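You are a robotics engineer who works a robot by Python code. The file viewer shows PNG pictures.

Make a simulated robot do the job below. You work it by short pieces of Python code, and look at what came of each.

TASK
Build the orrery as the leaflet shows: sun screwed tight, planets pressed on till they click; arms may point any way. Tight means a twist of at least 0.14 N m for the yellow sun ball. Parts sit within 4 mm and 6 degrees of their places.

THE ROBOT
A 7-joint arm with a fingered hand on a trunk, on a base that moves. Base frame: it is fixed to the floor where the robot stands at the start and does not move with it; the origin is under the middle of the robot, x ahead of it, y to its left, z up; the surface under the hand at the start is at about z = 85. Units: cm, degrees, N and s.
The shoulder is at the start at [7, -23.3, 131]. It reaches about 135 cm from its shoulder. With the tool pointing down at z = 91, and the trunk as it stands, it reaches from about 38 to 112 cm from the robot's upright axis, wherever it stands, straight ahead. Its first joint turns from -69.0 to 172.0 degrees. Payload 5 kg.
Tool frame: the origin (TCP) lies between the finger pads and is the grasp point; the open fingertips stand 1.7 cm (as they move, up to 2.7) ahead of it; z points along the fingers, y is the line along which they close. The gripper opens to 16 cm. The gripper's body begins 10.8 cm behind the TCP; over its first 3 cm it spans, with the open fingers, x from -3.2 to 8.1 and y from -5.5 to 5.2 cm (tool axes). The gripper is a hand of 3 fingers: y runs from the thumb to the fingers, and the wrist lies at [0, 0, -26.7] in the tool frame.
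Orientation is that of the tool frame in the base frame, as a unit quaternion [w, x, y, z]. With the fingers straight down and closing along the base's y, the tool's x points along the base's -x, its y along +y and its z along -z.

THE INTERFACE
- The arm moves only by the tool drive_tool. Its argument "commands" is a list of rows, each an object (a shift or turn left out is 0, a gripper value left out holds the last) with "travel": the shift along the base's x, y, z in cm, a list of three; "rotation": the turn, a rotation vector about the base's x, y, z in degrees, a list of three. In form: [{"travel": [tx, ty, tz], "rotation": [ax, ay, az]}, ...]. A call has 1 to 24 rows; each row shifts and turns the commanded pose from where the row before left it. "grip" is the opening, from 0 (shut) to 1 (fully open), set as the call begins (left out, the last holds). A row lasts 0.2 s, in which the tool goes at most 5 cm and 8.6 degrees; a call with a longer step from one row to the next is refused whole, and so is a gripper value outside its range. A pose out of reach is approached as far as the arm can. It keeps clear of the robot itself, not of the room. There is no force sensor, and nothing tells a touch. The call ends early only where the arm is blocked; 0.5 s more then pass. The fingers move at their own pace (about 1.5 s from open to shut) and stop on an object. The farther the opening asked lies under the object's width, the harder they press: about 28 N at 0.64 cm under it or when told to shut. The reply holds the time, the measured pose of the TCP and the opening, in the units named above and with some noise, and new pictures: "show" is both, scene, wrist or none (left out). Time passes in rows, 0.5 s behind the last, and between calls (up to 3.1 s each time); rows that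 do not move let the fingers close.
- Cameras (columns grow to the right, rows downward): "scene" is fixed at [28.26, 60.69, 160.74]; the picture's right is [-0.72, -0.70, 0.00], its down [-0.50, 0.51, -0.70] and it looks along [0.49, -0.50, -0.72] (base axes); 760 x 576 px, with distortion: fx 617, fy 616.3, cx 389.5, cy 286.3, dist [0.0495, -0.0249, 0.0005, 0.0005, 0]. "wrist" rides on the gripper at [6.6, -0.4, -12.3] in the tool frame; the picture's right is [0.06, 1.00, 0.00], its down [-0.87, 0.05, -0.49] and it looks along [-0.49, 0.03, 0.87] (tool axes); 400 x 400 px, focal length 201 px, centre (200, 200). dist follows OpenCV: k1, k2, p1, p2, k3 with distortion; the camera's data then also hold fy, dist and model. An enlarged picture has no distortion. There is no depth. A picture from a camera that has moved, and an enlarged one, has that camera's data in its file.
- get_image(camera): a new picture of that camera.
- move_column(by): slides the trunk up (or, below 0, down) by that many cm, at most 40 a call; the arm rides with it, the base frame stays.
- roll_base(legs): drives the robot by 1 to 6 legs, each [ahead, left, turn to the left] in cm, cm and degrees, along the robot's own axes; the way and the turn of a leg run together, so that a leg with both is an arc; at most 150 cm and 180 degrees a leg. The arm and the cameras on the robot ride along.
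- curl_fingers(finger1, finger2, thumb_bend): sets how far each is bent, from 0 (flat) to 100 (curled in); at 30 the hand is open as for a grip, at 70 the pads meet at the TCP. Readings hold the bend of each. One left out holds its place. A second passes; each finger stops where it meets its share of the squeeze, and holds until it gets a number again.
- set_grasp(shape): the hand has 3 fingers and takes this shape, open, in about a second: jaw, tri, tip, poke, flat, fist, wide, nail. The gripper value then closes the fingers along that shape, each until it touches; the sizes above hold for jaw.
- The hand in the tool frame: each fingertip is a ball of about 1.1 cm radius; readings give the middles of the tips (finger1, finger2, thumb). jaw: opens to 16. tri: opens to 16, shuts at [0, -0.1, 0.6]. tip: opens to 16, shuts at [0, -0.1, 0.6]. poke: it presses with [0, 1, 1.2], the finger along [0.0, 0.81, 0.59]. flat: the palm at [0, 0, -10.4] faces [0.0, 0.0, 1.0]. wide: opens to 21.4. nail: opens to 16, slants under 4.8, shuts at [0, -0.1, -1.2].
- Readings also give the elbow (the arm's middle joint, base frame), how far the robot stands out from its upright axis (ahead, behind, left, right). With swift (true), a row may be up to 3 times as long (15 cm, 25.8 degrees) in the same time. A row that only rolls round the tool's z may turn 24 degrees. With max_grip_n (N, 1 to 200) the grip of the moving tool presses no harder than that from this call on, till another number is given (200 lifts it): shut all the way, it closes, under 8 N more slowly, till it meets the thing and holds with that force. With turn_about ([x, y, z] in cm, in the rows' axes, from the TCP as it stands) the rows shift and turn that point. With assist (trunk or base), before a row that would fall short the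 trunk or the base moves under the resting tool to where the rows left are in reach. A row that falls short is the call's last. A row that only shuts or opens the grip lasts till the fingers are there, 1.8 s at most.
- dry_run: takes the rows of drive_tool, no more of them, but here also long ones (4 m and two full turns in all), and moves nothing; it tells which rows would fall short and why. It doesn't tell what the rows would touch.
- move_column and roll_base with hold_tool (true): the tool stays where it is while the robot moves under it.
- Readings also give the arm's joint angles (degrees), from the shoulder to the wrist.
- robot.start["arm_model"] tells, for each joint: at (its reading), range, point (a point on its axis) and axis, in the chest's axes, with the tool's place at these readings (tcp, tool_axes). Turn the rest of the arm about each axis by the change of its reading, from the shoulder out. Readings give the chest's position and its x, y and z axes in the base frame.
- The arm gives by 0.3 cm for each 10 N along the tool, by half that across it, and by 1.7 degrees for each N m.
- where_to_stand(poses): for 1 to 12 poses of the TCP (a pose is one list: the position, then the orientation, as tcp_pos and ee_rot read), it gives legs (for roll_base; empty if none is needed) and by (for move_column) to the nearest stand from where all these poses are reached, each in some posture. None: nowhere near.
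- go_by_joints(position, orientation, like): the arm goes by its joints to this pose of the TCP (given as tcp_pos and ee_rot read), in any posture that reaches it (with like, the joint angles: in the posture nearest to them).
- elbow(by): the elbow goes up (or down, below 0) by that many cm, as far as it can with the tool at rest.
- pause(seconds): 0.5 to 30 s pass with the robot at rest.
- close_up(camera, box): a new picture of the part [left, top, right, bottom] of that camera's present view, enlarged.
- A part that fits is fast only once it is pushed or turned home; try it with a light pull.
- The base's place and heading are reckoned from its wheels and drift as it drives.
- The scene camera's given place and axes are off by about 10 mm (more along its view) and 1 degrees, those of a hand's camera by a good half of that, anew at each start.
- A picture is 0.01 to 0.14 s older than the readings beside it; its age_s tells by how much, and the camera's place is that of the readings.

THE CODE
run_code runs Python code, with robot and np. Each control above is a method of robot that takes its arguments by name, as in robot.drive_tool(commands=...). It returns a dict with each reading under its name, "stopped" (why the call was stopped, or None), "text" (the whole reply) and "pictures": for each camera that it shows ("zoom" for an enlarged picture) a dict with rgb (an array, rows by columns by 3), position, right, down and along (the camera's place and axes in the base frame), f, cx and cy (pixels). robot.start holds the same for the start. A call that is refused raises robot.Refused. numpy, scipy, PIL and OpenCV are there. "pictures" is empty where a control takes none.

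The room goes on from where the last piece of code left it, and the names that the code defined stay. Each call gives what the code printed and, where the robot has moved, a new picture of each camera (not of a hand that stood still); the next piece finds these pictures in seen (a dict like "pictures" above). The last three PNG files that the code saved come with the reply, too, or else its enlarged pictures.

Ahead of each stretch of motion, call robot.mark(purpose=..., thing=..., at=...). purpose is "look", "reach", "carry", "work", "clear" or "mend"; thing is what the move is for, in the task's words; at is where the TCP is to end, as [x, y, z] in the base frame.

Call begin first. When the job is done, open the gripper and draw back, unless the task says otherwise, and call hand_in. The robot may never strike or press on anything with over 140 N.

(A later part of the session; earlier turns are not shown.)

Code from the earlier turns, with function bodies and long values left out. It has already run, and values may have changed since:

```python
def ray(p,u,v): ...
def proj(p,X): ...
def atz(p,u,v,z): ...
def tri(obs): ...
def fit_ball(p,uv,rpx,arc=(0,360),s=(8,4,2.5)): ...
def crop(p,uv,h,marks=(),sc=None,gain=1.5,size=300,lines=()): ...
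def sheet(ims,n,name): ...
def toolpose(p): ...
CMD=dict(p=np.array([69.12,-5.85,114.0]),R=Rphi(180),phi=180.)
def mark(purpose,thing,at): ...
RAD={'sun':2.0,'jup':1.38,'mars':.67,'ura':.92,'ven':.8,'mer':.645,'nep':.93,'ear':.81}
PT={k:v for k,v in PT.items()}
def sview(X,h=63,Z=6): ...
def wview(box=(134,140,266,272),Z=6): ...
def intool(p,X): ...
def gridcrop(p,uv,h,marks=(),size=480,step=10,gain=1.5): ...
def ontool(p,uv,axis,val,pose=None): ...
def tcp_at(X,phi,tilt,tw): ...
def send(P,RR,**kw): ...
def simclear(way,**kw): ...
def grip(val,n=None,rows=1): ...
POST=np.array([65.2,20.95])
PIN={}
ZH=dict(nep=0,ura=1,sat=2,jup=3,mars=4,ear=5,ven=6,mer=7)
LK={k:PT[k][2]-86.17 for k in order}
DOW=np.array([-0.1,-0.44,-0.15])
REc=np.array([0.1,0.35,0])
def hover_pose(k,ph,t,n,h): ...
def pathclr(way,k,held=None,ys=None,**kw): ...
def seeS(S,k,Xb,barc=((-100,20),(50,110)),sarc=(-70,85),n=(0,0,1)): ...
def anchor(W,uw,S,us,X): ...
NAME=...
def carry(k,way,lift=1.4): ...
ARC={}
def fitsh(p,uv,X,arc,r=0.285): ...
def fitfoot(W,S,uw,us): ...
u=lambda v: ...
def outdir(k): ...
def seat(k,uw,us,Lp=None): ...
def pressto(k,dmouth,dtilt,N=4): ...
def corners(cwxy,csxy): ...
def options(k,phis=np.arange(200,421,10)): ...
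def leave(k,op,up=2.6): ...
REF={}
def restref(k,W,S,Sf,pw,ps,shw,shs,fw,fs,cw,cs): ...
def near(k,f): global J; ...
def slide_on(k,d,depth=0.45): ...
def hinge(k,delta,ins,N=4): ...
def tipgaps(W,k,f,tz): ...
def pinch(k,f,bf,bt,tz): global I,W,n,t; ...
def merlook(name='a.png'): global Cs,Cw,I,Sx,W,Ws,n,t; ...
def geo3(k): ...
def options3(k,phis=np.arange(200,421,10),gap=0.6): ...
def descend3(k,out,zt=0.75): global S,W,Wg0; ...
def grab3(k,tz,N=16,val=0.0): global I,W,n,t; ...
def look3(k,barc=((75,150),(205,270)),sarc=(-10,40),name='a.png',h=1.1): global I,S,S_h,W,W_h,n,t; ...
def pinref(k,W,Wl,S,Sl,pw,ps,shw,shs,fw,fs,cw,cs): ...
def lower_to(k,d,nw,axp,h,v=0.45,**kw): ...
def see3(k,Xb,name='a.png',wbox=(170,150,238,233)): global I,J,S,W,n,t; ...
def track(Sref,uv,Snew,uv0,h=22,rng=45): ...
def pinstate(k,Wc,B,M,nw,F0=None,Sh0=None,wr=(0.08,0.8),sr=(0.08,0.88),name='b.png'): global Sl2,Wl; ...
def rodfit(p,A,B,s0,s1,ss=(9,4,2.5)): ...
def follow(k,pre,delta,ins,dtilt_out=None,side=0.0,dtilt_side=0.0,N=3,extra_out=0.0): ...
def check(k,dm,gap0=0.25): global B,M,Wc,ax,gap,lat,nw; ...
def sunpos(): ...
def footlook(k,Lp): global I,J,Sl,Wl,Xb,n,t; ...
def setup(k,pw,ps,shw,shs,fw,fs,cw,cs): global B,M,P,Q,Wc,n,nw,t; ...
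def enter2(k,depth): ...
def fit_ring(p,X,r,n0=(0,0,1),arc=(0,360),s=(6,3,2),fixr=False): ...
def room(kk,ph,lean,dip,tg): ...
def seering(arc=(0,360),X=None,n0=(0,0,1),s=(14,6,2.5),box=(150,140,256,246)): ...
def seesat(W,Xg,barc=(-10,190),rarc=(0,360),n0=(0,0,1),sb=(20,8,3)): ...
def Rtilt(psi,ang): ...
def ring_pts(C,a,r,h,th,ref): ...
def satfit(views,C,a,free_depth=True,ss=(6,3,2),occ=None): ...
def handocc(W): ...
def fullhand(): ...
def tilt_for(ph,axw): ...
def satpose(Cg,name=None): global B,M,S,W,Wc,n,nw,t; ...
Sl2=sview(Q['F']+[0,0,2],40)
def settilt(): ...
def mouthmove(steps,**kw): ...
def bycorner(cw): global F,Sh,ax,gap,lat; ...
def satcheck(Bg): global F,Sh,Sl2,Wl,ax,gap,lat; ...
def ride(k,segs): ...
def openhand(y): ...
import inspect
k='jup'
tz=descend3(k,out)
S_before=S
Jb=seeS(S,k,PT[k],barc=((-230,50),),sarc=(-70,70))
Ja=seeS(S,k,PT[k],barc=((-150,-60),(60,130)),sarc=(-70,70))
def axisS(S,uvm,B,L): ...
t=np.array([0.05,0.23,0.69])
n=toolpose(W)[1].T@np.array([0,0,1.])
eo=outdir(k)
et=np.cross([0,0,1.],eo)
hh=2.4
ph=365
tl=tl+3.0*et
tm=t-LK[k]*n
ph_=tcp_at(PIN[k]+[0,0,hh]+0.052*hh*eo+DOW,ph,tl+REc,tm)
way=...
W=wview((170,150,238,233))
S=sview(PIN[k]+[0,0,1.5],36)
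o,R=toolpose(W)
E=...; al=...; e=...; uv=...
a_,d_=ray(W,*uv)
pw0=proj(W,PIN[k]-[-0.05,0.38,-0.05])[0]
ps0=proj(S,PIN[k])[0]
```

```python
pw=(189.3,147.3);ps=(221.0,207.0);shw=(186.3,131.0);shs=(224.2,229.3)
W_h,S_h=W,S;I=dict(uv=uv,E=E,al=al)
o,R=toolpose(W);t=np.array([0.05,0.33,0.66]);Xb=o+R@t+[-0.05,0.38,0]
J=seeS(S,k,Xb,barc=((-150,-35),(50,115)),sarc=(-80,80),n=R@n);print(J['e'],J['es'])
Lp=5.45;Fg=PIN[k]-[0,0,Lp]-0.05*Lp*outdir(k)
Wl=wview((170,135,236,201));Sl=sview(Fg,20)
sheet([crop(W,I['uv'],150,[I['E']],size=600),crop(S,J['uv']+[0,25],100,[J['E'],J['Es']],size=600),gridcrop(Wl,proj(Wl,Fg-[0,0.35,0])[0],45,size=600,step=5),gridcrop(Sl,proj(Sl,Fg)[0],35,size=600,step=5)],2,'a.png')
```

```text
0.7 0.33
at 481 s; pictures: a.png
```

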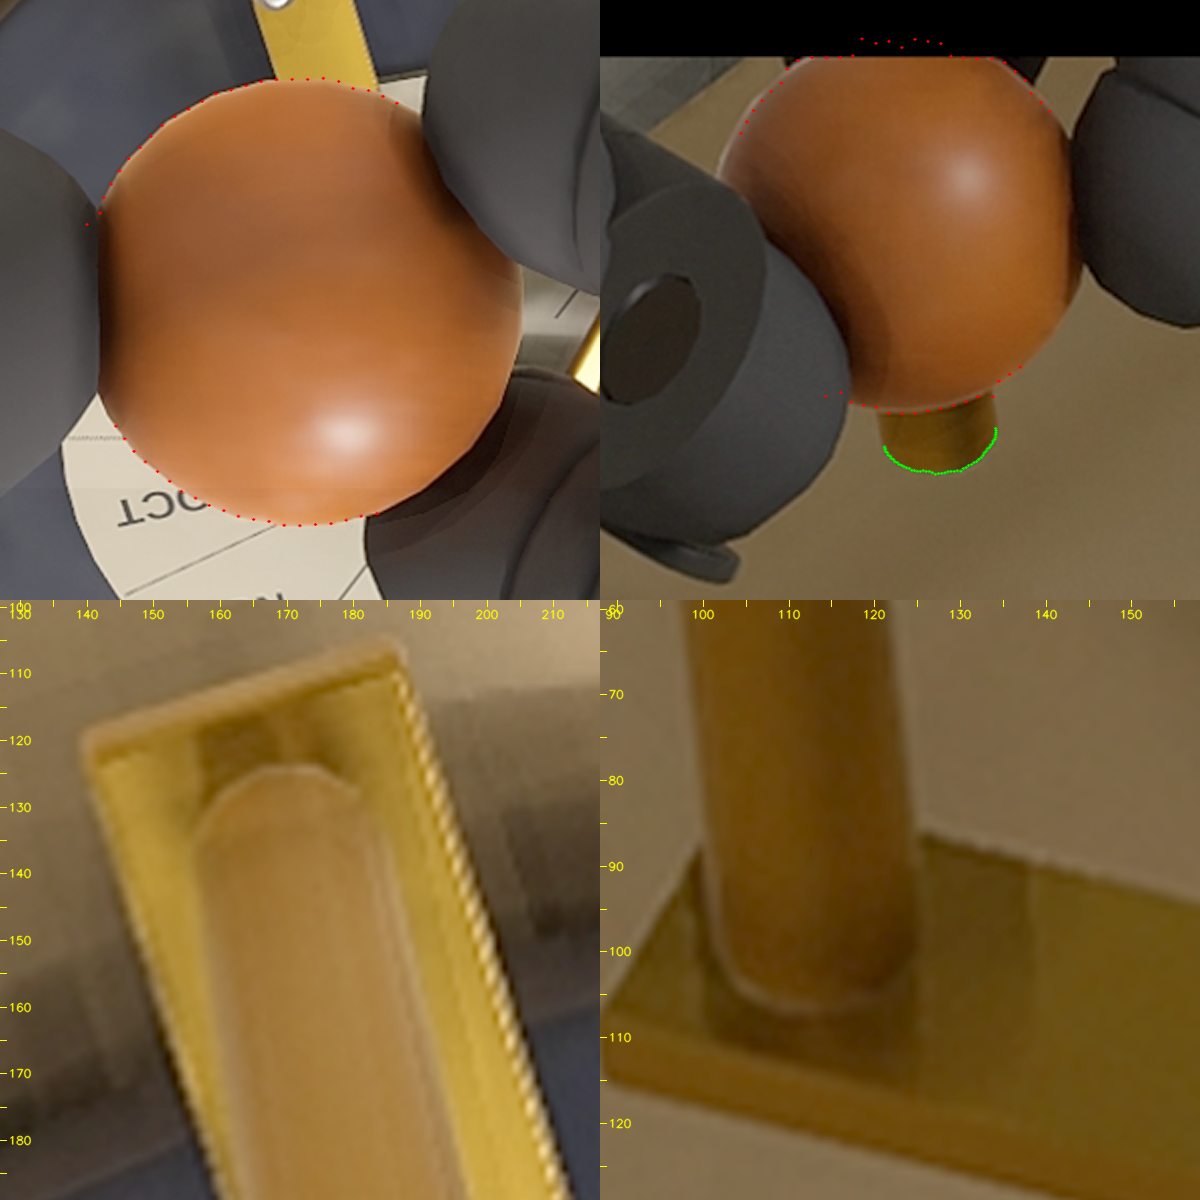

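```python
Wc=pinref(k,W_h,Wl,S_h,Sl,pw,ps,shw,shs,(169.8,136.6),(113.1,98.5),(141,122.5),(88.5,108.5));Q=REF[k];P=Q['T'];Q['Sl']=Sl;Q['fs']=np.array([113.1,98.5]);Q['now']=(Q['F'],Q['Sh'])
ARC[k]=dict(z=0.66,wb=((-10,18),(78,148),(208,298)),sb=((-155,-40),(25,105)),ss=(-80,80))
def seeJ(k,Xb,name='a.png',keep=False):
    global W,S,I,J,t,n
    A=ARC[k];W=wview((170,150,238,233));S=sview(Xb-[0,0,1.6],42);o,R=toolpose(W)
    uv,al,E,e=fit_ball(W,proj(W,o+R@t)[0],RAD[k]*W['f']/((o+R@t-W['position'])@W['along']),arc=A['wb'],s=(12,5,2.5));I=dict(uv=uv,E=E,al=al,e=round(e,2))
    a_,d_=ray(W,*uv);tz_=ontool(W,uv,2,t[2]);print('in tool by z',tz_,'by size',intool(W,a_+d_*RAD[k]/np.sin(al)),'uv',uv,I['e'])
    J=seeS(S,k,Xb,barc=A['sb'],sarc=A['ss'],n=R@n)
    Wc=anchor(W,uv,S,J['uv'],o+R@tz_+OFF);B,_=tri([(Wc,uv),(S,J['uv'])]);M,nw=axisS(S,J['uvm'],B,LK[k])
    print('ball',B,'mouth',M,'axis',nw.round(3),'by hand',(R@n).round(3),J['e'],J['es'],'offset',(Wc['position']-W['position']).round(2))
    sheet([crop(W,uv+[0,-60],190,[E],size=700),crop(S,J['uv']+[0,35],115,[J['E'],J['Es']],size=700),crop(W,uv+[0,-170],100,size=700),crop(S,J['uvm']+[0,10],45,[J['Es']],size=700)],2,name)
    return Wc,B,M,nw
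OFF=Wc['position']-W_h['position'];Wc0=Wc
Wc,B,M,nw=seeJ(k,Xb)
Wd=dict(W);Wd['position']=W['position']+OFF;B2,r2=tri([(Wd,I['uv']),(S,J['uv'])]);print('tri',B2,r2,intool(W,B2-OFF));print(axisS(S,J['uvm'],B2,LK[k]))
```

```text
tip by kinematics [75.35 25.54 97.57] [0.047, 0.047] by arm length [75.21 25.66 97.7 ]
T [75.3  25.63 97.64] F [75.04 25.79 92.26] [0.004, 0.004] E [75.24 26.4  92.23] [0.011, 0.011] axis [ 0.05 -0.03  1.  ] pin 4.663 tip 0.726 camera offset [-0.09  0.51 -0.01]
in tool by z [0.05 0.32 0.66] by size [0.06 0.32 0.64] uv [200.38 301.  ] 0.37
ball [ 75.45  25.62 102.43] mouth [ 75.31  25.55 100.27] axis [0.06 0.03 1.  ] by hand [0.05 0.03 1.  ] 0.22 0.29 offset [-0.03  0.45 -0.05]
tri [ 75.4   25.66 102.49] [0.01, 0.01] [0.17 0.31 0.43]
(array([ 75.26,  25.58, 100.33]), array([0.06, 0.04, 1.  ]))
at 481 s; pictures: a.png
```

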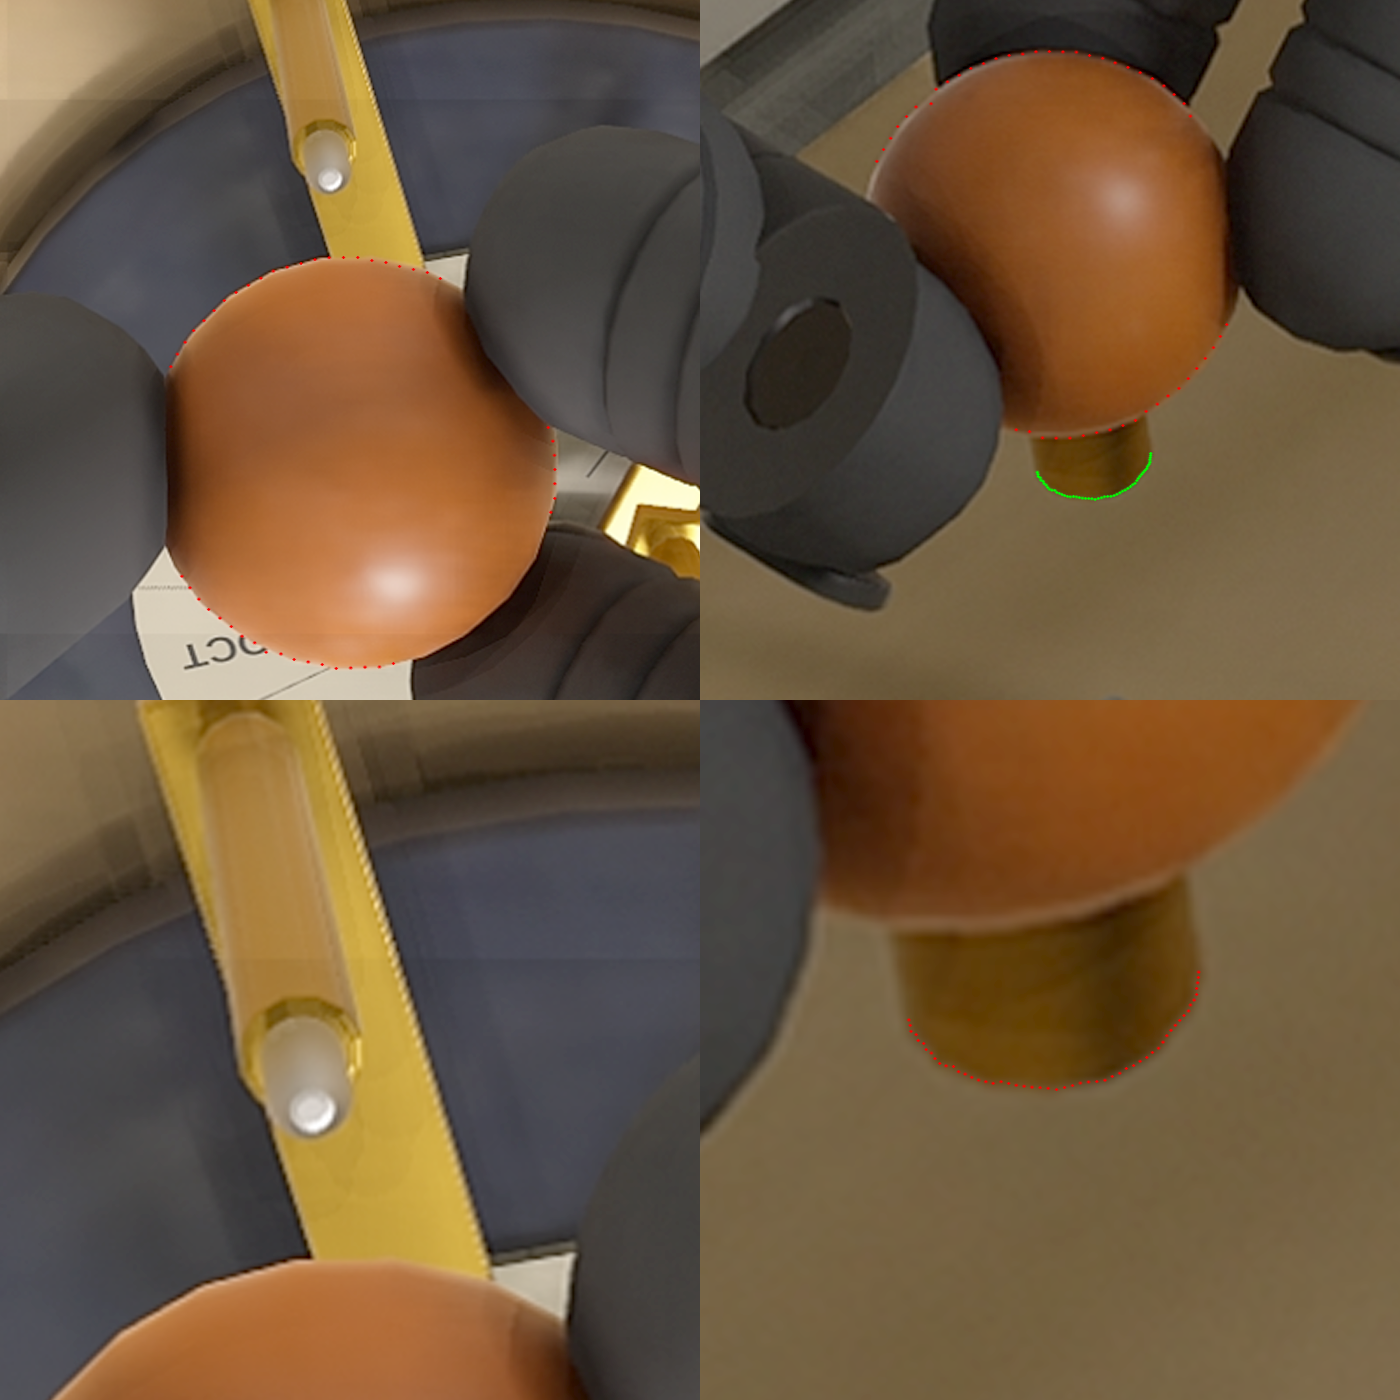

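```python
o,R=toolpose(W);t=ontool(W,I['uv'],2,0.65);a_,d_=ray(S,*J['uv']);B=a_+d_*((B2-a_)@d_);OFF=B-(o+R@t);print('OFF',OFF)
def sh(p): q=dict(p);q['position']=p['position']+OFF;return q
T,r0=tri([(sh(W_h),pw),(S_h,ps)]);Sh,r1=tri([(sh(W_h),shw),(S_h,shs)]);F,r2=tri([(sh(Wl),(169.8,136.6)),(Sl,(113.1,98.5))])
print(T,r0,Sh,r1,F,r2,((T-F)/np.linalg.norm(T-F)).round(3),np.linalg.norm(T-Sh),np.linalg.norm(Sh-F))
print(W_h['position'],Wl['position'],W['position'])
M,nw=axisS(S,J['uvm'],B,LK[k]);print('B',B,'M',M,nw.round(3),'M-T',M-T)
Wc=sh(W);Q.update(T=T,Sh=Sh,F=F,Lp=np.linalg.norm(Sh-F),ax=(T-F)/np.linalg.norm(T-F),now=(F,Sh))
ax,gap,lat=pinstate(k,Wc,B,M,nw,Sh0=Sh,wr=(0.08,0.85),name='a.png');print(ax.round(3),Q['now'])
```

```text
OFF [0.03 0.52 0.2 ]
[75.32 25.61 97.62] [0.001, 0.001] [75.28 25.63 96.89] [0.006, 0.006] [75.07 25.78 92.22] [0.002, 0.002] [ 0.05 -0.03  1.  ] 0.7281155332170014 4.677016639820347
[ 83.07  26.95 115.25] [ 83.07  26.95 115.25] [ 83.07  26.95 115.25]
B [ 75.39  25.65 102.49] M [ 75.26  25.59 100.33] [0.06 0.03 1.  ] M-T [-0.06 -0.03  2.72]
foot [75.08 25.76 92.19] moved [ 0.02 -0.01 -0.03] c 0.99 (0.303, 0.33) (0.287, 0.05)
pin lean out 1.6 side -2.2 | planet lean out 4.0 side 0.1 | mouth gap 3.466 ball gap 3.462 lateral [-0.17  0.01  0.01] out -0.144 side 0.084
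[ 0.04 -0.02  1.  ] (array([75.08, 25.76, 92.19]), array([75.28, 25.65, 96.86]))
at 481 s; pictures: a.png
```

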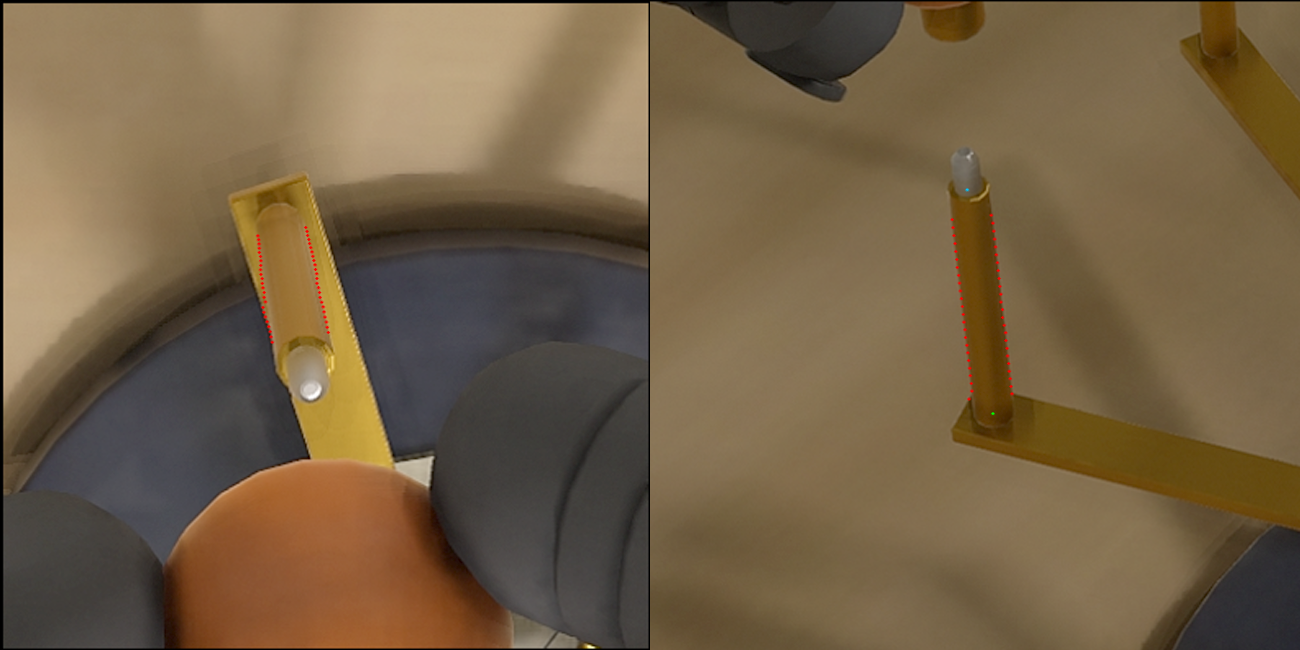

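```python
nw=(nw+R@n)/2;nw/=np.linalg.norm(nw);n=R.T@nw;d=M-T;PIN[k]=T.copy()
eo=outdir(k);et=np.cross([0,0,1.],eo);axp=np.array([0,0,1.])+np.radians(2.6)*eo+np.radians(-1.6)*et;axp/=np.linalg.norm(axp)
Q['Wl']=Wl;Q['fw']=np.array([169.8,136.6])
mark('carry',NAME[k],CMD['p']-[d[0],d[1],d[2]-0.3])
lower_to(k,d,nw,axp,0.32)
def lookJ(Xb,name='a.png'):
    global W,S,I,J,Wl,Sl2,fs,B,M,nw,OFF,t
    A=ARC[k];W=wview((170,150,238,233));S=sview(Xb-[0,0,1.6],42);o,R=toolpose(W);Q=REF[k];F0,Sh0=Q['now']
    uv,al,E,e=fit_ball(W,proj(W,o+R@t)[0],RAD[k]*W['f']/((o+R@t-W['position'])@W['along']),arc=A['wb'],s=(12,5,2.5));I=dict(uv=uv,E=E,al=al,e=round(e,2))
    a_,d_=ray(W,*uv);tz_=ontool(W,uv,2,t[2]);print('in tool by z',tz_,'by size',intool(W,a_+d_*RAD[k]/np.sin(al)),'uv',uv,I['e']);I['tz']=tz_
    J=seeS(S,k,Xb,barc=A['sb'],sarc=A['ss'],n=R@n);a_,d_=ray(S,*J['uv']);B=a_+d_*((o+R@tz_+OFF-a_)@d_);OFF=B-(o+R@tz_);M,nw=axisS(S,J['uvm'],B,LK[k])
    print('ball',B,'mouth',M,'axis',nw.round(3),'by hand',(R@n).round(3),J['e'],J['es'],'OFF',OFF.round(2))
    Wl=wview((170,135,236,201));Sl2=sview((F0+Sh0)/2-[0,0,0.5],44);fs,c=track(Q['Sl'],Q['fs'],Sl2,proj(Sl2,F0)[0]);a_,d_=ray(Sl2,*fs);F1=a_+d_*((F0-a_)@d_)
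    print('foot by scene',F1,'moved',(F1-Q['F']).round(2),round(c,2));fw0=proj(sh(Wl),F1)[0];print('foot in wrist, expected',fw0)
    sheet([crop(W,uv+[0,-60],190,[E],size=490),crop(S,J['uv']+[0,35],115,[J['E'],J['Es']],size=490),crop(Sl2,(264,200),200,[fs],size=490),gridcrop(Wl,fw0+[0,15],50,size=490,step=10),gridcrop(S,J['uvm']+[0,20],45,size=490,step=10),crop(sview(np.r_[POST,90.5],75),(450,340),340,size=490)],3,name)
lookJ(B-[d[0],d[1],d[2]-0.32])
```

```text
tilt by [ 1.99 -0.08  0.  ]
t 483.1 tcp [75.45, 25.56, 100.55] err [0.09 0.07 0.13] rot [-0.01  0.09 -0.18] w 1.89 tips [[1.55, 2.1, 0.63], [-1.48, 1.9, 0.58], [0.06, -2.04, 0.35]] j [140.2, 1.3, -127.7, 78.5, -66.9, 57.8, -100.5] 
in tool by z [0.06 0.32 0.65] by size [0.07 0.32 0.62] uv [200.8  300.78] 0.37
ball [ 75.42  25.74 100.14] mouth [75.29 25.74 97.98] axis [ 0.06 -0.    1.  ] by hand [ 0.05 -0.01  1.  ] 0.31 0.18 OFF [-0.14  0.33  0.18]
foot by scene [75.08 25.76 92.19] moved [ 0.02 -0.01 -0.03] 0.99
foot in wrist, expected [193.98 183.74]
at 483 s; pictures: scene, wrist, a.png
```

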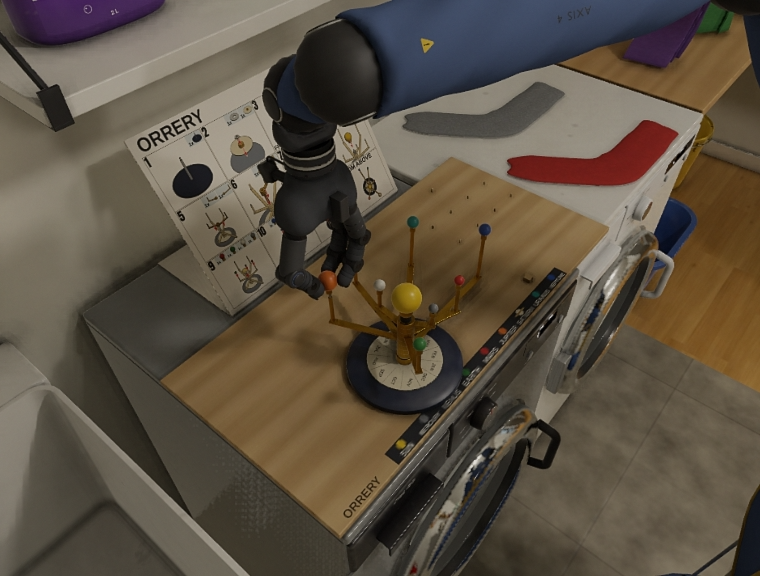

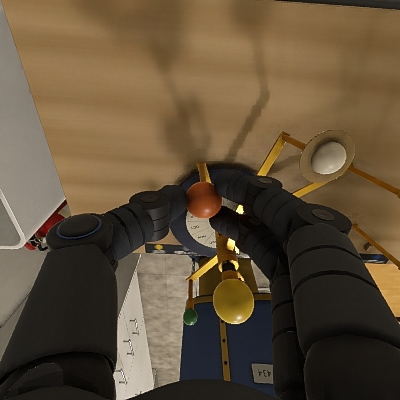

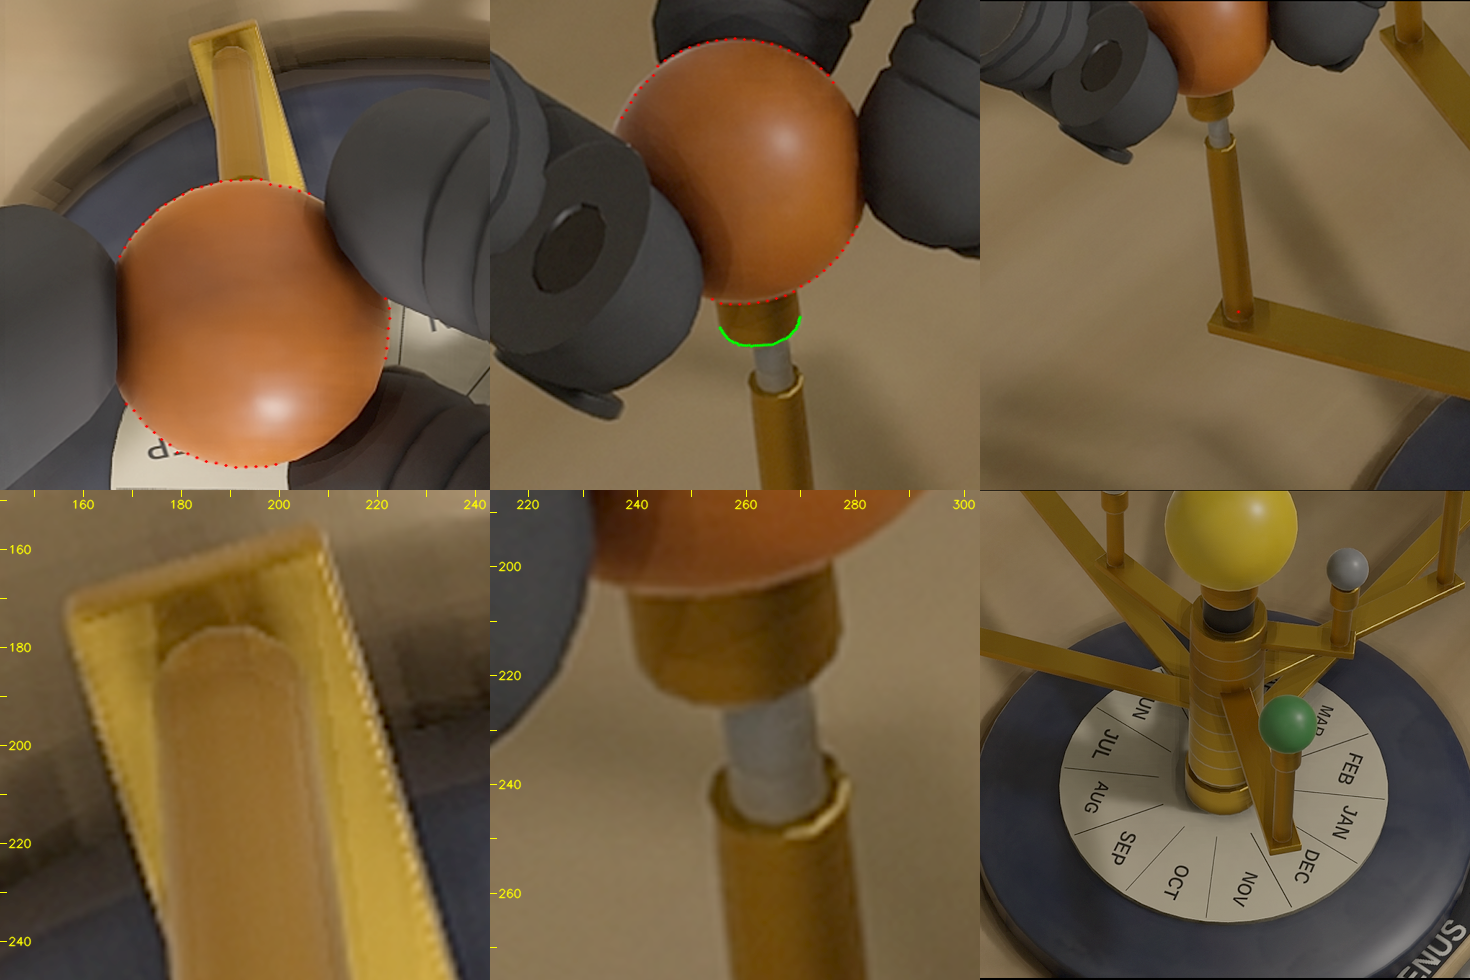

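```python
fw=np.array([190.0,190.3]);a_,d_=ray(S,*J['uv']);o,R=toolpose(W)
Fq,Shq=Q['F'],Q['Sh']
# rod edges near the shoulder, in the wrist picture
g=W['rgb'].astype(float);print(proj(sh(W),Shq),proj(sh(W),Shq+0.268*np.array([1,0,0.])))
for s in np.arange(-0.3,0.31,0.1):
    q=dict(Wl);q['position']=Wl['position']+OFF+s*d_;q2=dict(W);q2['position']=W['position']+OFF+s*d_
    print(round(s,2),(proj(q,Fq)[0]-fw).round(1),proj(q2,Shq)[0].round(1),proj(q2,Shq+0.268*np.array([1,0,0.]))[0].round(1),(M+s*d_-Q['T']).round(3))
sheet([gridcrop(W,proj(sh(W),Shq)[0]+[0,-20],50,size=700,step=5),gridcrop(S,J['uvm']+[0,15],35,[proj(S,Shq),proj(S,Q['T']),J['uvm']],size=700,step=5)] if 'pts' in inspect.signature(gridcrop).parameters else [gridcrop(W,proj(sh(W),Shq)[0]+[0,-20],50,size=700,step=5),crop(S,J['uvm']+[0,15],35,[proj(S,Shq),proj(S,Q['T']),J['uvm']],size=700)],2,'a.png')
```

```text
[[205.4  197.88]] [[208.29 181.78]]
-0.3 [ 11.2 -17. ] [215.3 182.8] [218.2 166.7] [-0.2   0.26  0.57]
-0.2 [  8.5 -13.1] [212.  187.8] [214.9 171.7] [-0.14  0.21  0.5 ]
-0.1 [ 5.8 -9.1] [208.7 192.8] [211.6 176.7] [-0.09  0.17  0.43]
0.0 [ 3.1 -5.2] [205.4 197.9] [208.3 181.8] [-0.03  0.13  0.36]
0.1 [ 0.4 -1.2] [202.1 203. ] [204.9 186.9] [0.03 0.09 0.29]
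0.2 [-2.4  2.8] [198.7 208. ] [201.6 192. ] [0.08 0.05 0.21]
0.3 [-5.1  6.7] [195.4 213.2] [198.2 197.1] [0.14 0.   0.14]
at 483 s; pictures: a.png
```

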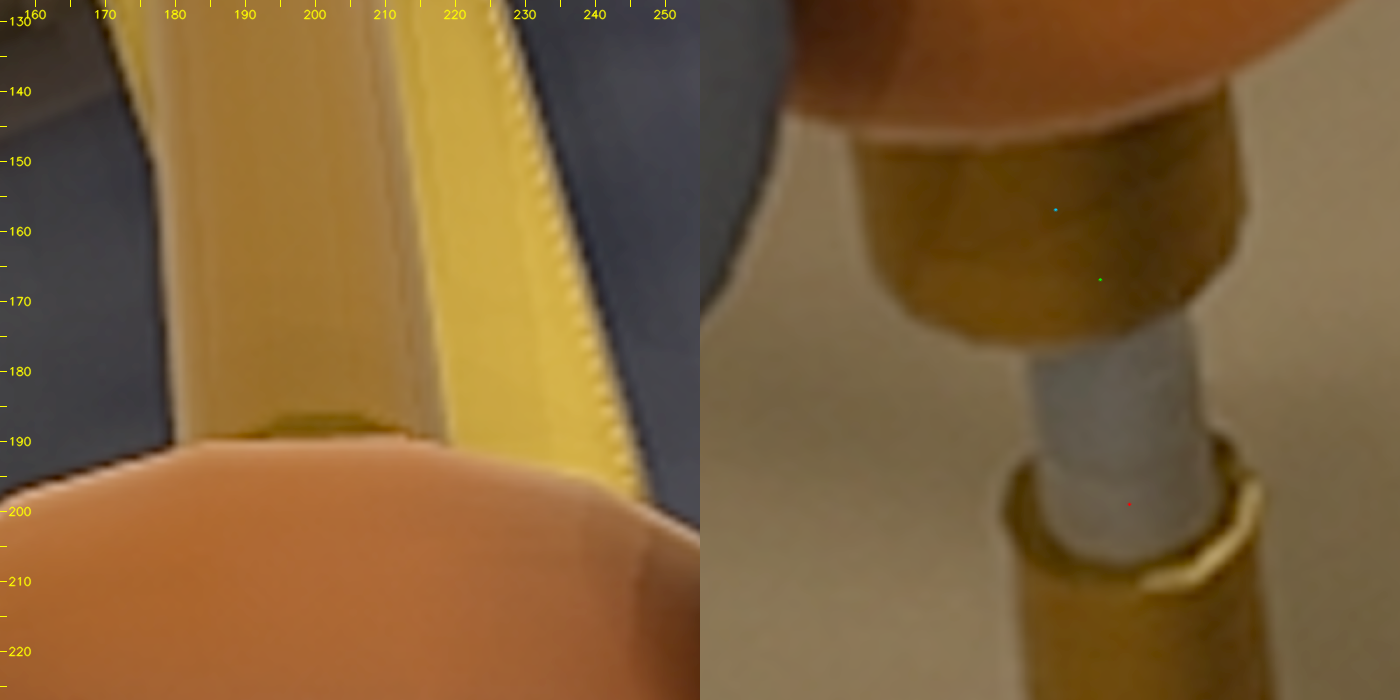

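```python
s=0.128;OFF=OFF+s*d_;B=B+s*d_;M=M+s*d_;ax=Q['ax'];dd=M-Q['Sh'];gap=dd@ax;lat=dd-gap*ax;print(gap,lat)
p=CMD['p']-0.95*lat;mark('work',NAME[k],p-(gap+1.0)*ax);tot=gap-0.35
send([p-0.05*ax,p-0.35*tot*ax,p-0.7*tot*ax,p-tot*ax],[CMD['R']]*4)
lookJ(B-0.95*lat-tot*ax)
```

```text
0.9940665216874077 [0.03 0.09 0.  ]
t 484.2 tcp [75.33, 25.41, 99.77] err [ 0.03 -0.01 -0.  ] rot [-0.01  0.09 -0.18] w 1.89 tips [[1.55, 2.1, 0.63], [-1.48, 1.9, 0.58], [0.06, -2.04, 0.35]] j [139.8, 1.7, -127.3, 79.2, -66.6, 56.9, -99.8] 
in tool by z [0.06 0.32 0.65] by size [0.07 0.32 0.62] uv [200.8  300.79] 0.41
ball [75.44 25.57 99.27] mouth [75.31 25.6  97.11] axis [ 0.06 -0.01  1.  ] by hand [ 0.05 -0.01  1.  ] 0.37 0.5 OFF [-0.01  0.39  0.06]
foot by scene [75.08 25.78 92.18] moved [ 0.01 -0.   -0.04] 0.98
foot in wrist, expected [183.51 201.67]
at 484 s; pictures: scene, wrist, a.png
```

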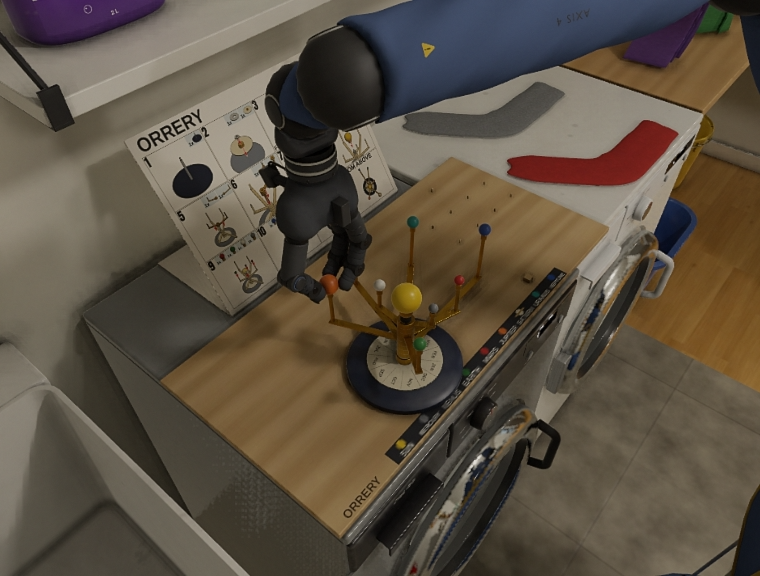

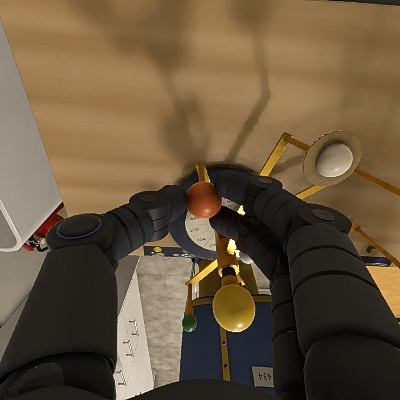

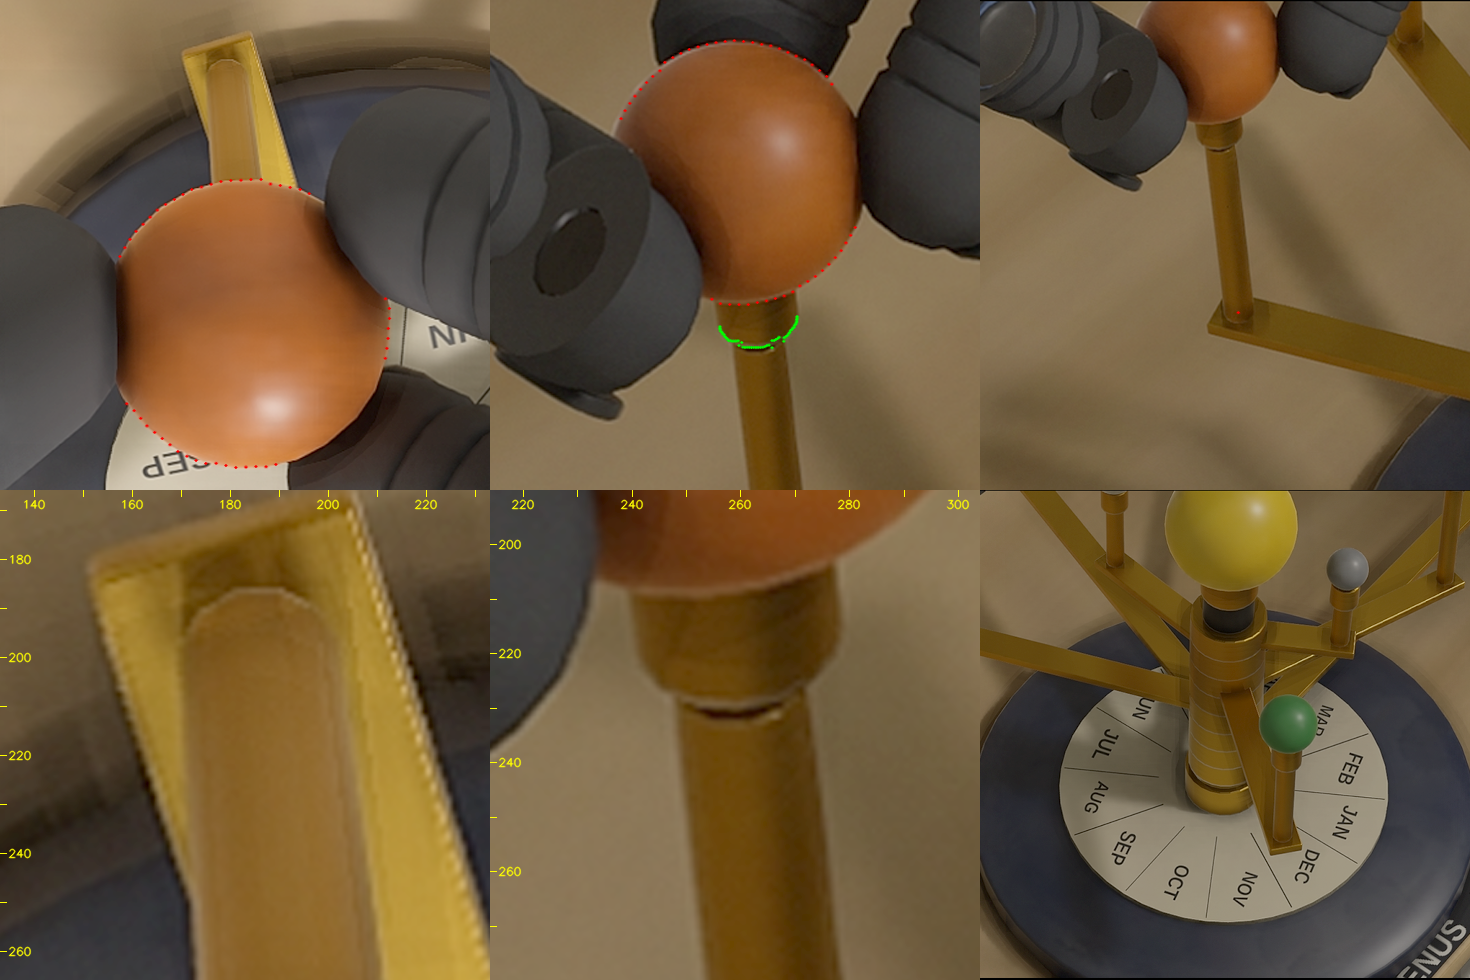

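```python
print(ZH)
db=ride(k,[(0,0.25,0,0,2),(4.5,0.08,0,0,6)])
lookJ(B+db)
def pinJ():
    global ax,gap,lat
    Q=REF[k];F0,Sh0=Q['now'];a,d=ray(Sl2,*fs);F0=a+d*((F0-a)@d);Sh0=M.copy();Wq=sh(Wl)
    for i in range(2):
        N1,E1,e1=rodfit(Wq,F0,Sh0,0.08,0.6,ss=(7,4,2.5) if i==0 else (3,2));N2,E2,e2=rodfit(Sl2,F0,Sh0,0.08,0.85,ss=(6,3,2) if i==0 else (3,2))
        ax=np.cross(N1,N2);ax*=np.sign(ax[2])/np.linalg.norm(ax);Sh0=F0+Q['Lp']*ax
    dd=M-Sh0;gap=dd@ax;lat=dd-gap*ax;eo=outdir(k);et=np.cross([0,0,1.],eo)
    print('pin lean out %.1f side %.1f | planet lean out %.1f side %.1f'%tuple(np.degrees([ax@eo,ax@et,nw@eo,nw@et])),'| mouth gap %.3f ball gap %.3f'%(gap,(B-Sh0)@ax-LK[k]),'lat',lat.round(3),e1,e2)
    print('scene px foot-ball',np.linalg.norm(proj(Sl2,B)[0]-fs).round(2),'expected if seated',np.linalg.norm(proj(Sl2,F0+(Q['Lp']+LK[k])*ax)[0]-fs).round(2))
pinJ()
```

```text
{'nep': 0, 'ura': 1, 'sat': 2, 'jup': 3, 'mars': 4, 'ear': 5, 'ven': 6, 'mer': 7}
t 486.3 tcp [75.72, 25.82, 98.8] err [-0.05  0.16  0.27] rot [-0.4   0.07 -0.22] w 1.87 tips [[1.55, 2.1, 0.63], [-1.48, 1.9, 0.58], [-0.03, -1.9, 0.44]] j [138.9, -2.2, -131.7, 74.5, -68.3, 63.5, -104.5] 
ball by [ 0.42  0.22 -1.23]
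in tool by z [0.03 0.33 0.65] by size [0.05 0.33 0.6 ] uv [201.41 302.98] 0.31
ball [75.81 25.84 98.26] mouth [75.56 25.77 96.11] axis [0.12 0.03 0.99] by hand [0.12 0.03 0.99] 0.24 0.37 OFF [0.03 0.37 0.11]
foot by scene [75.07 25.7  91.37] moved [ 0.   -0.07 -0.85] 0.91
foot in wrist, expected [187.48 202.23]
pin lean out 5.8 side -1.5 | planet lean out 7.0 side -1.0 | mouth gap 0.085 ball gap 0.084 lat [-0.01 -0.03  0.  ] (0.298, 0.2) (0.287, 0.04)
scene px foot-ball 212.56 expected if seated 209.3
at 486 s; pictures: scene, wrist, a.png
```

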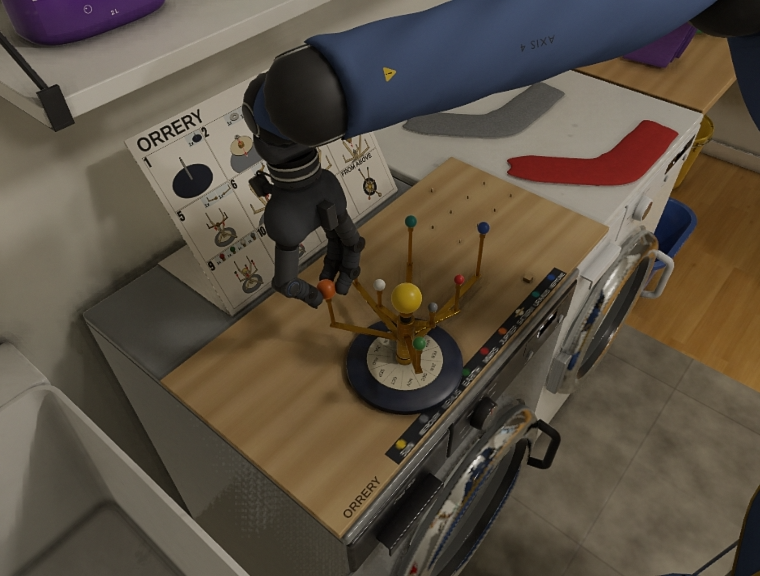

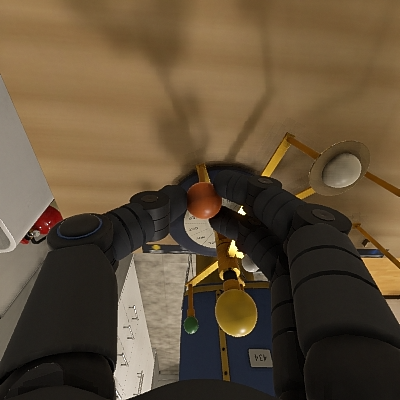

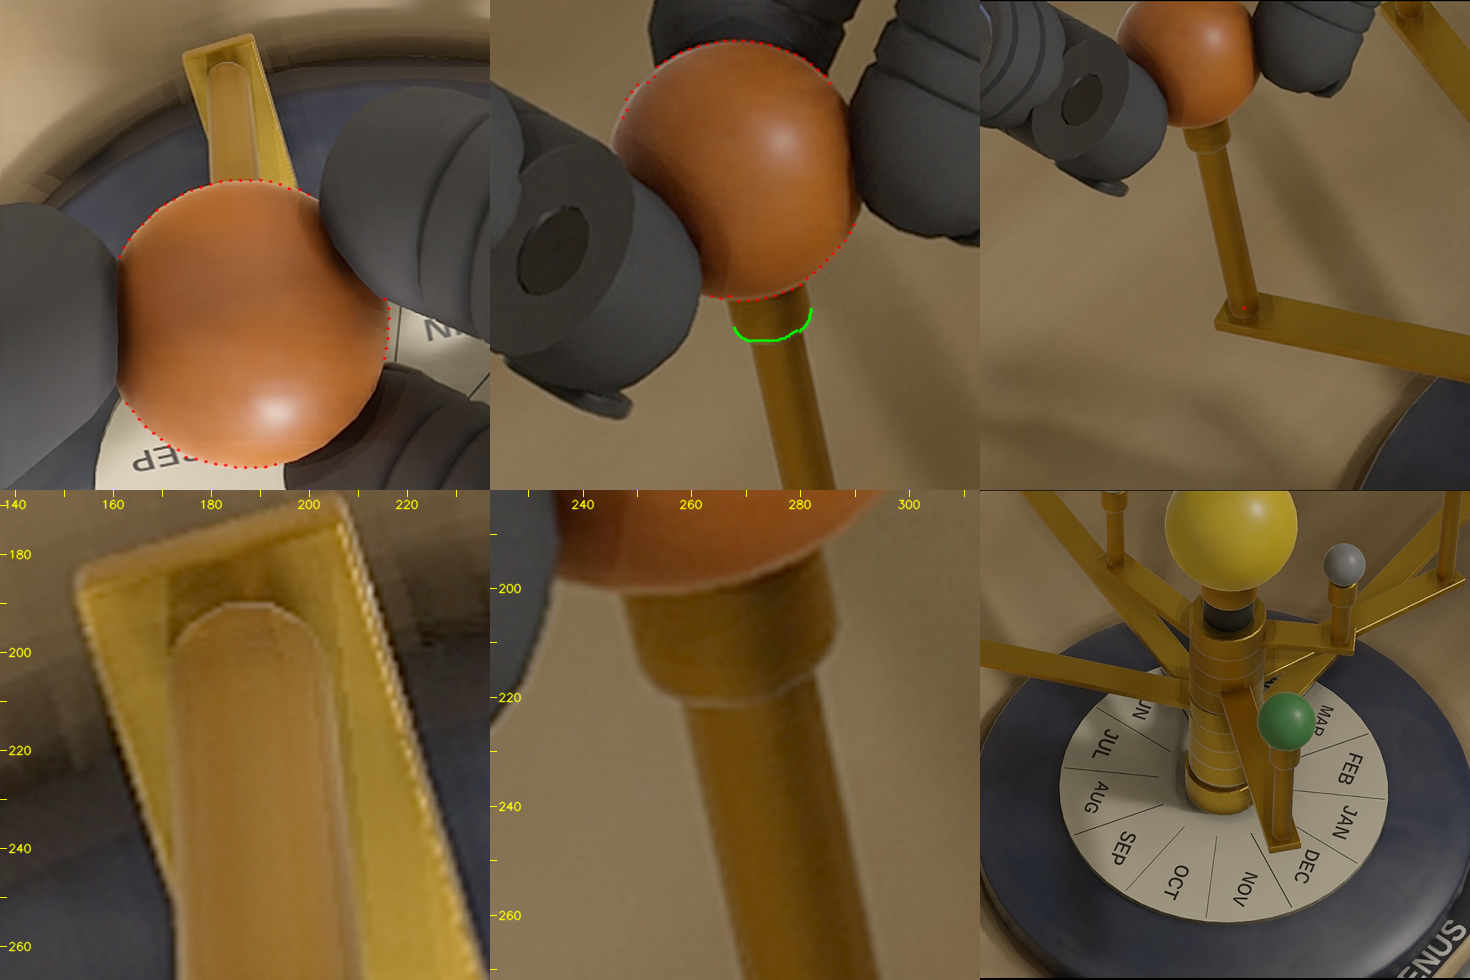

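```python
db=ride(k,[(1.4,0.04,0,0,3)])
lookJ(B+db);pinJ();print(sunpos())
```

```text
t 487.2 tcp [75.88, 25.94, 98.43] err [-0.02  0.21  0.23] rot [-0.08  0.3  -0.11] w 1.85 tips [[1.49, 1.97, 0.63], [-1.48, 1.9, 0.58], [-0.03, -1.9, 0.44]] j [138.5, -3.1, -133.0, 73.3, -68.6, 65.7, -105.8] 
ball by [ 0.12  0.06 -0.33]
in tool by z [0.01 0.33 0.65] by size [0.06 0.32 0.57] uv [201.17 303.86] 0.34
ball [75.97 25.82 97.97] mouth [75.66 25.74 95.82] axis [0.14 0.04 0.99] by hand [0.15 0.04 0.99] 0.23 0.34 OFF [-0.03  0.37  0.06]
foot by scene [75.06 25.67 91.12] moved [-0.01 -0.11 -1.1 ] 0.89
foot in wrist, expected [187.54 203.33]
pin lean out 7.3 side -2.0 | planet lean out 8.3 side -1.5 | mouth gap 0.063 ball gap 0.062 lat [-0.01 -0.02  0.  ] (0.301, 0.12) (0.288, 0.1)
scene px foot-ball 215.01 expected if seated 212.68
(array([ 65.2 ,  20.93, 100.84]), array([146.4 , 108.32]))
at 487 s; pictures: scene, wrist, a.png
```

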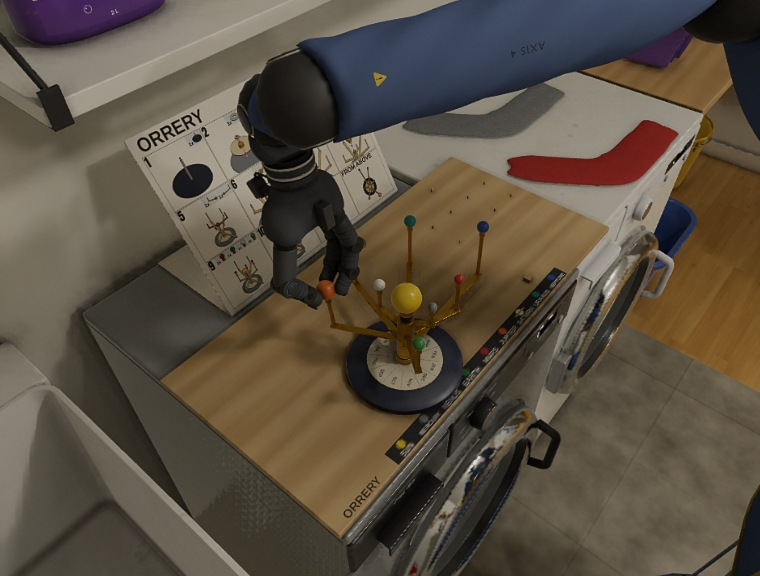

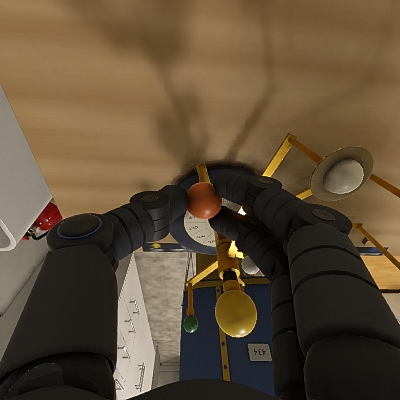

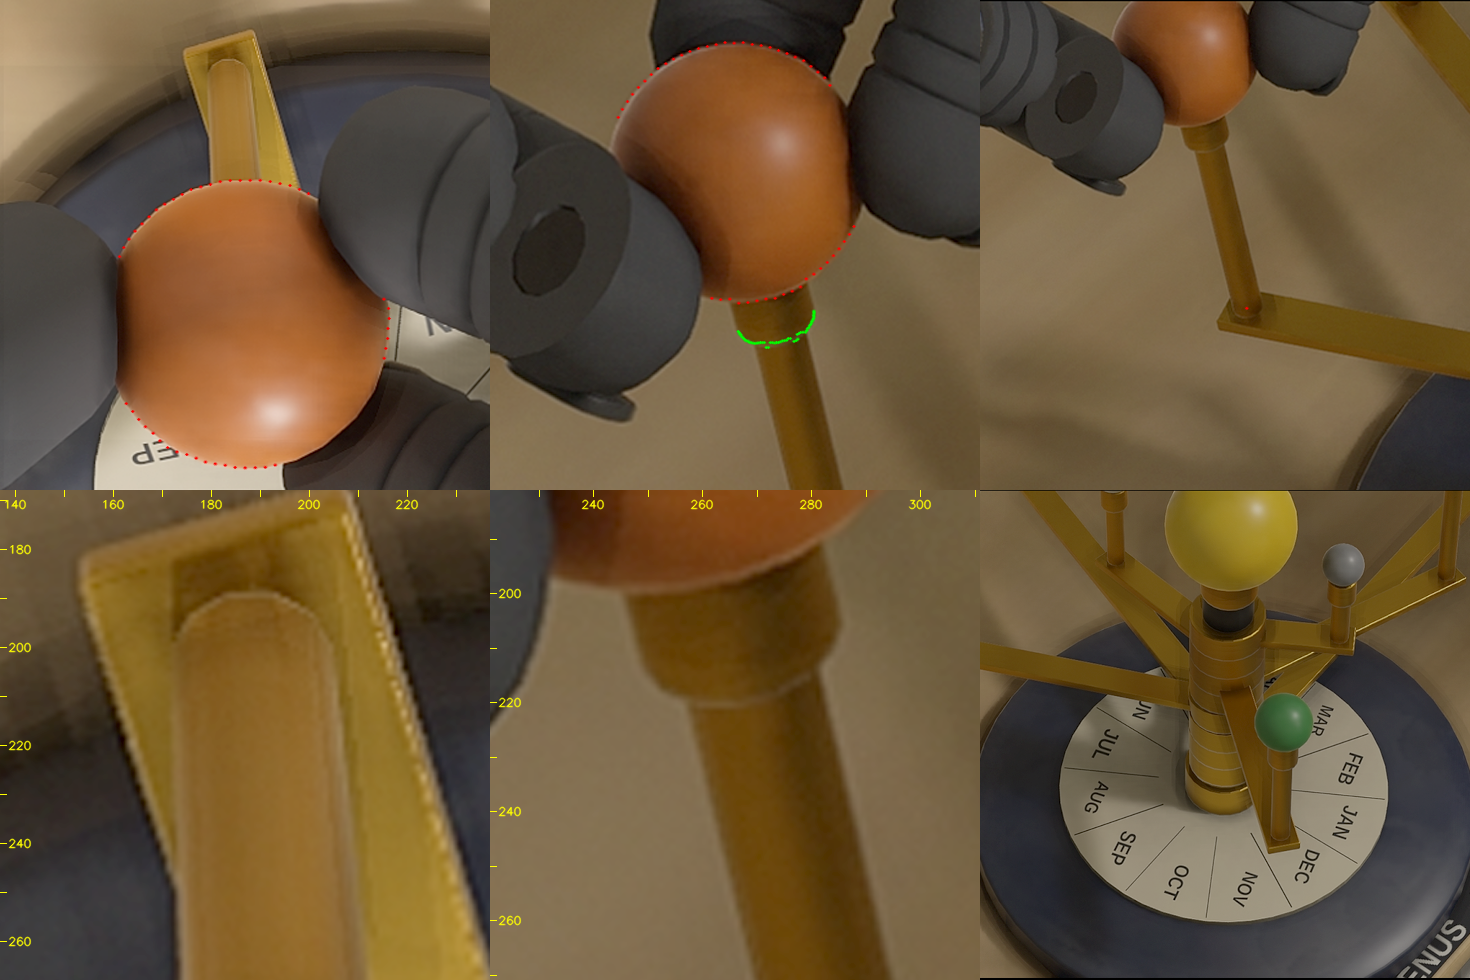

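```python
db=ride(k,[(1.2,0.06,0,0,3)])
lookJ(B+db);pinJ();print(sunpos())
```

```text
t 488.4 tcp [76.06, 25.86, 98.23] err [0.06 0.08 0.34] rot [-0.17 -0.   -0.19] w 1.91 tips [[1.46, 1.93, 0.47], [-1.48, 1.9, 0.58], [-0.03, -1.9, 0.44]] j [138.3, -4.1, -134.4, 72.2, -68.8, 67.5, -106.9] 
ball by [ 0.09  0.05 -0.31]
in tool by z [-0.01  0.34  0.65] by size [0.05 0.33 0.55] uv [201.98 305.3 ] 0.29
ball [76.   25.9  97.83] mouth [75.68 25.8  95.69] axis [0.15 0.05 0.99] by hand [0.16 0.05 0.99] 0.23 0.32 OFF [-0.01  0.36  0.08]
foot by scene [75.06 25.66 90.91] moved [-0.   -0.12 -1.31] 0.87
foot in wrist, expected [188.94 197.77]
pin lean out 7.9 side -1.7 | planet lean out 8.8 side -1.2 | mouth gap 0.137 ball gap 0.136 lat [-0.05 -0.    0.01] (0.274, 0.12) (0.287, 0.07)
scene px foot-ball 215.79 expected if seated 212.52
(array([ 65.2 ,  20.93, 100.84]), array([146.34, 108.3 ]))
at 488 s; pictures: scene, wrist, a.png
```

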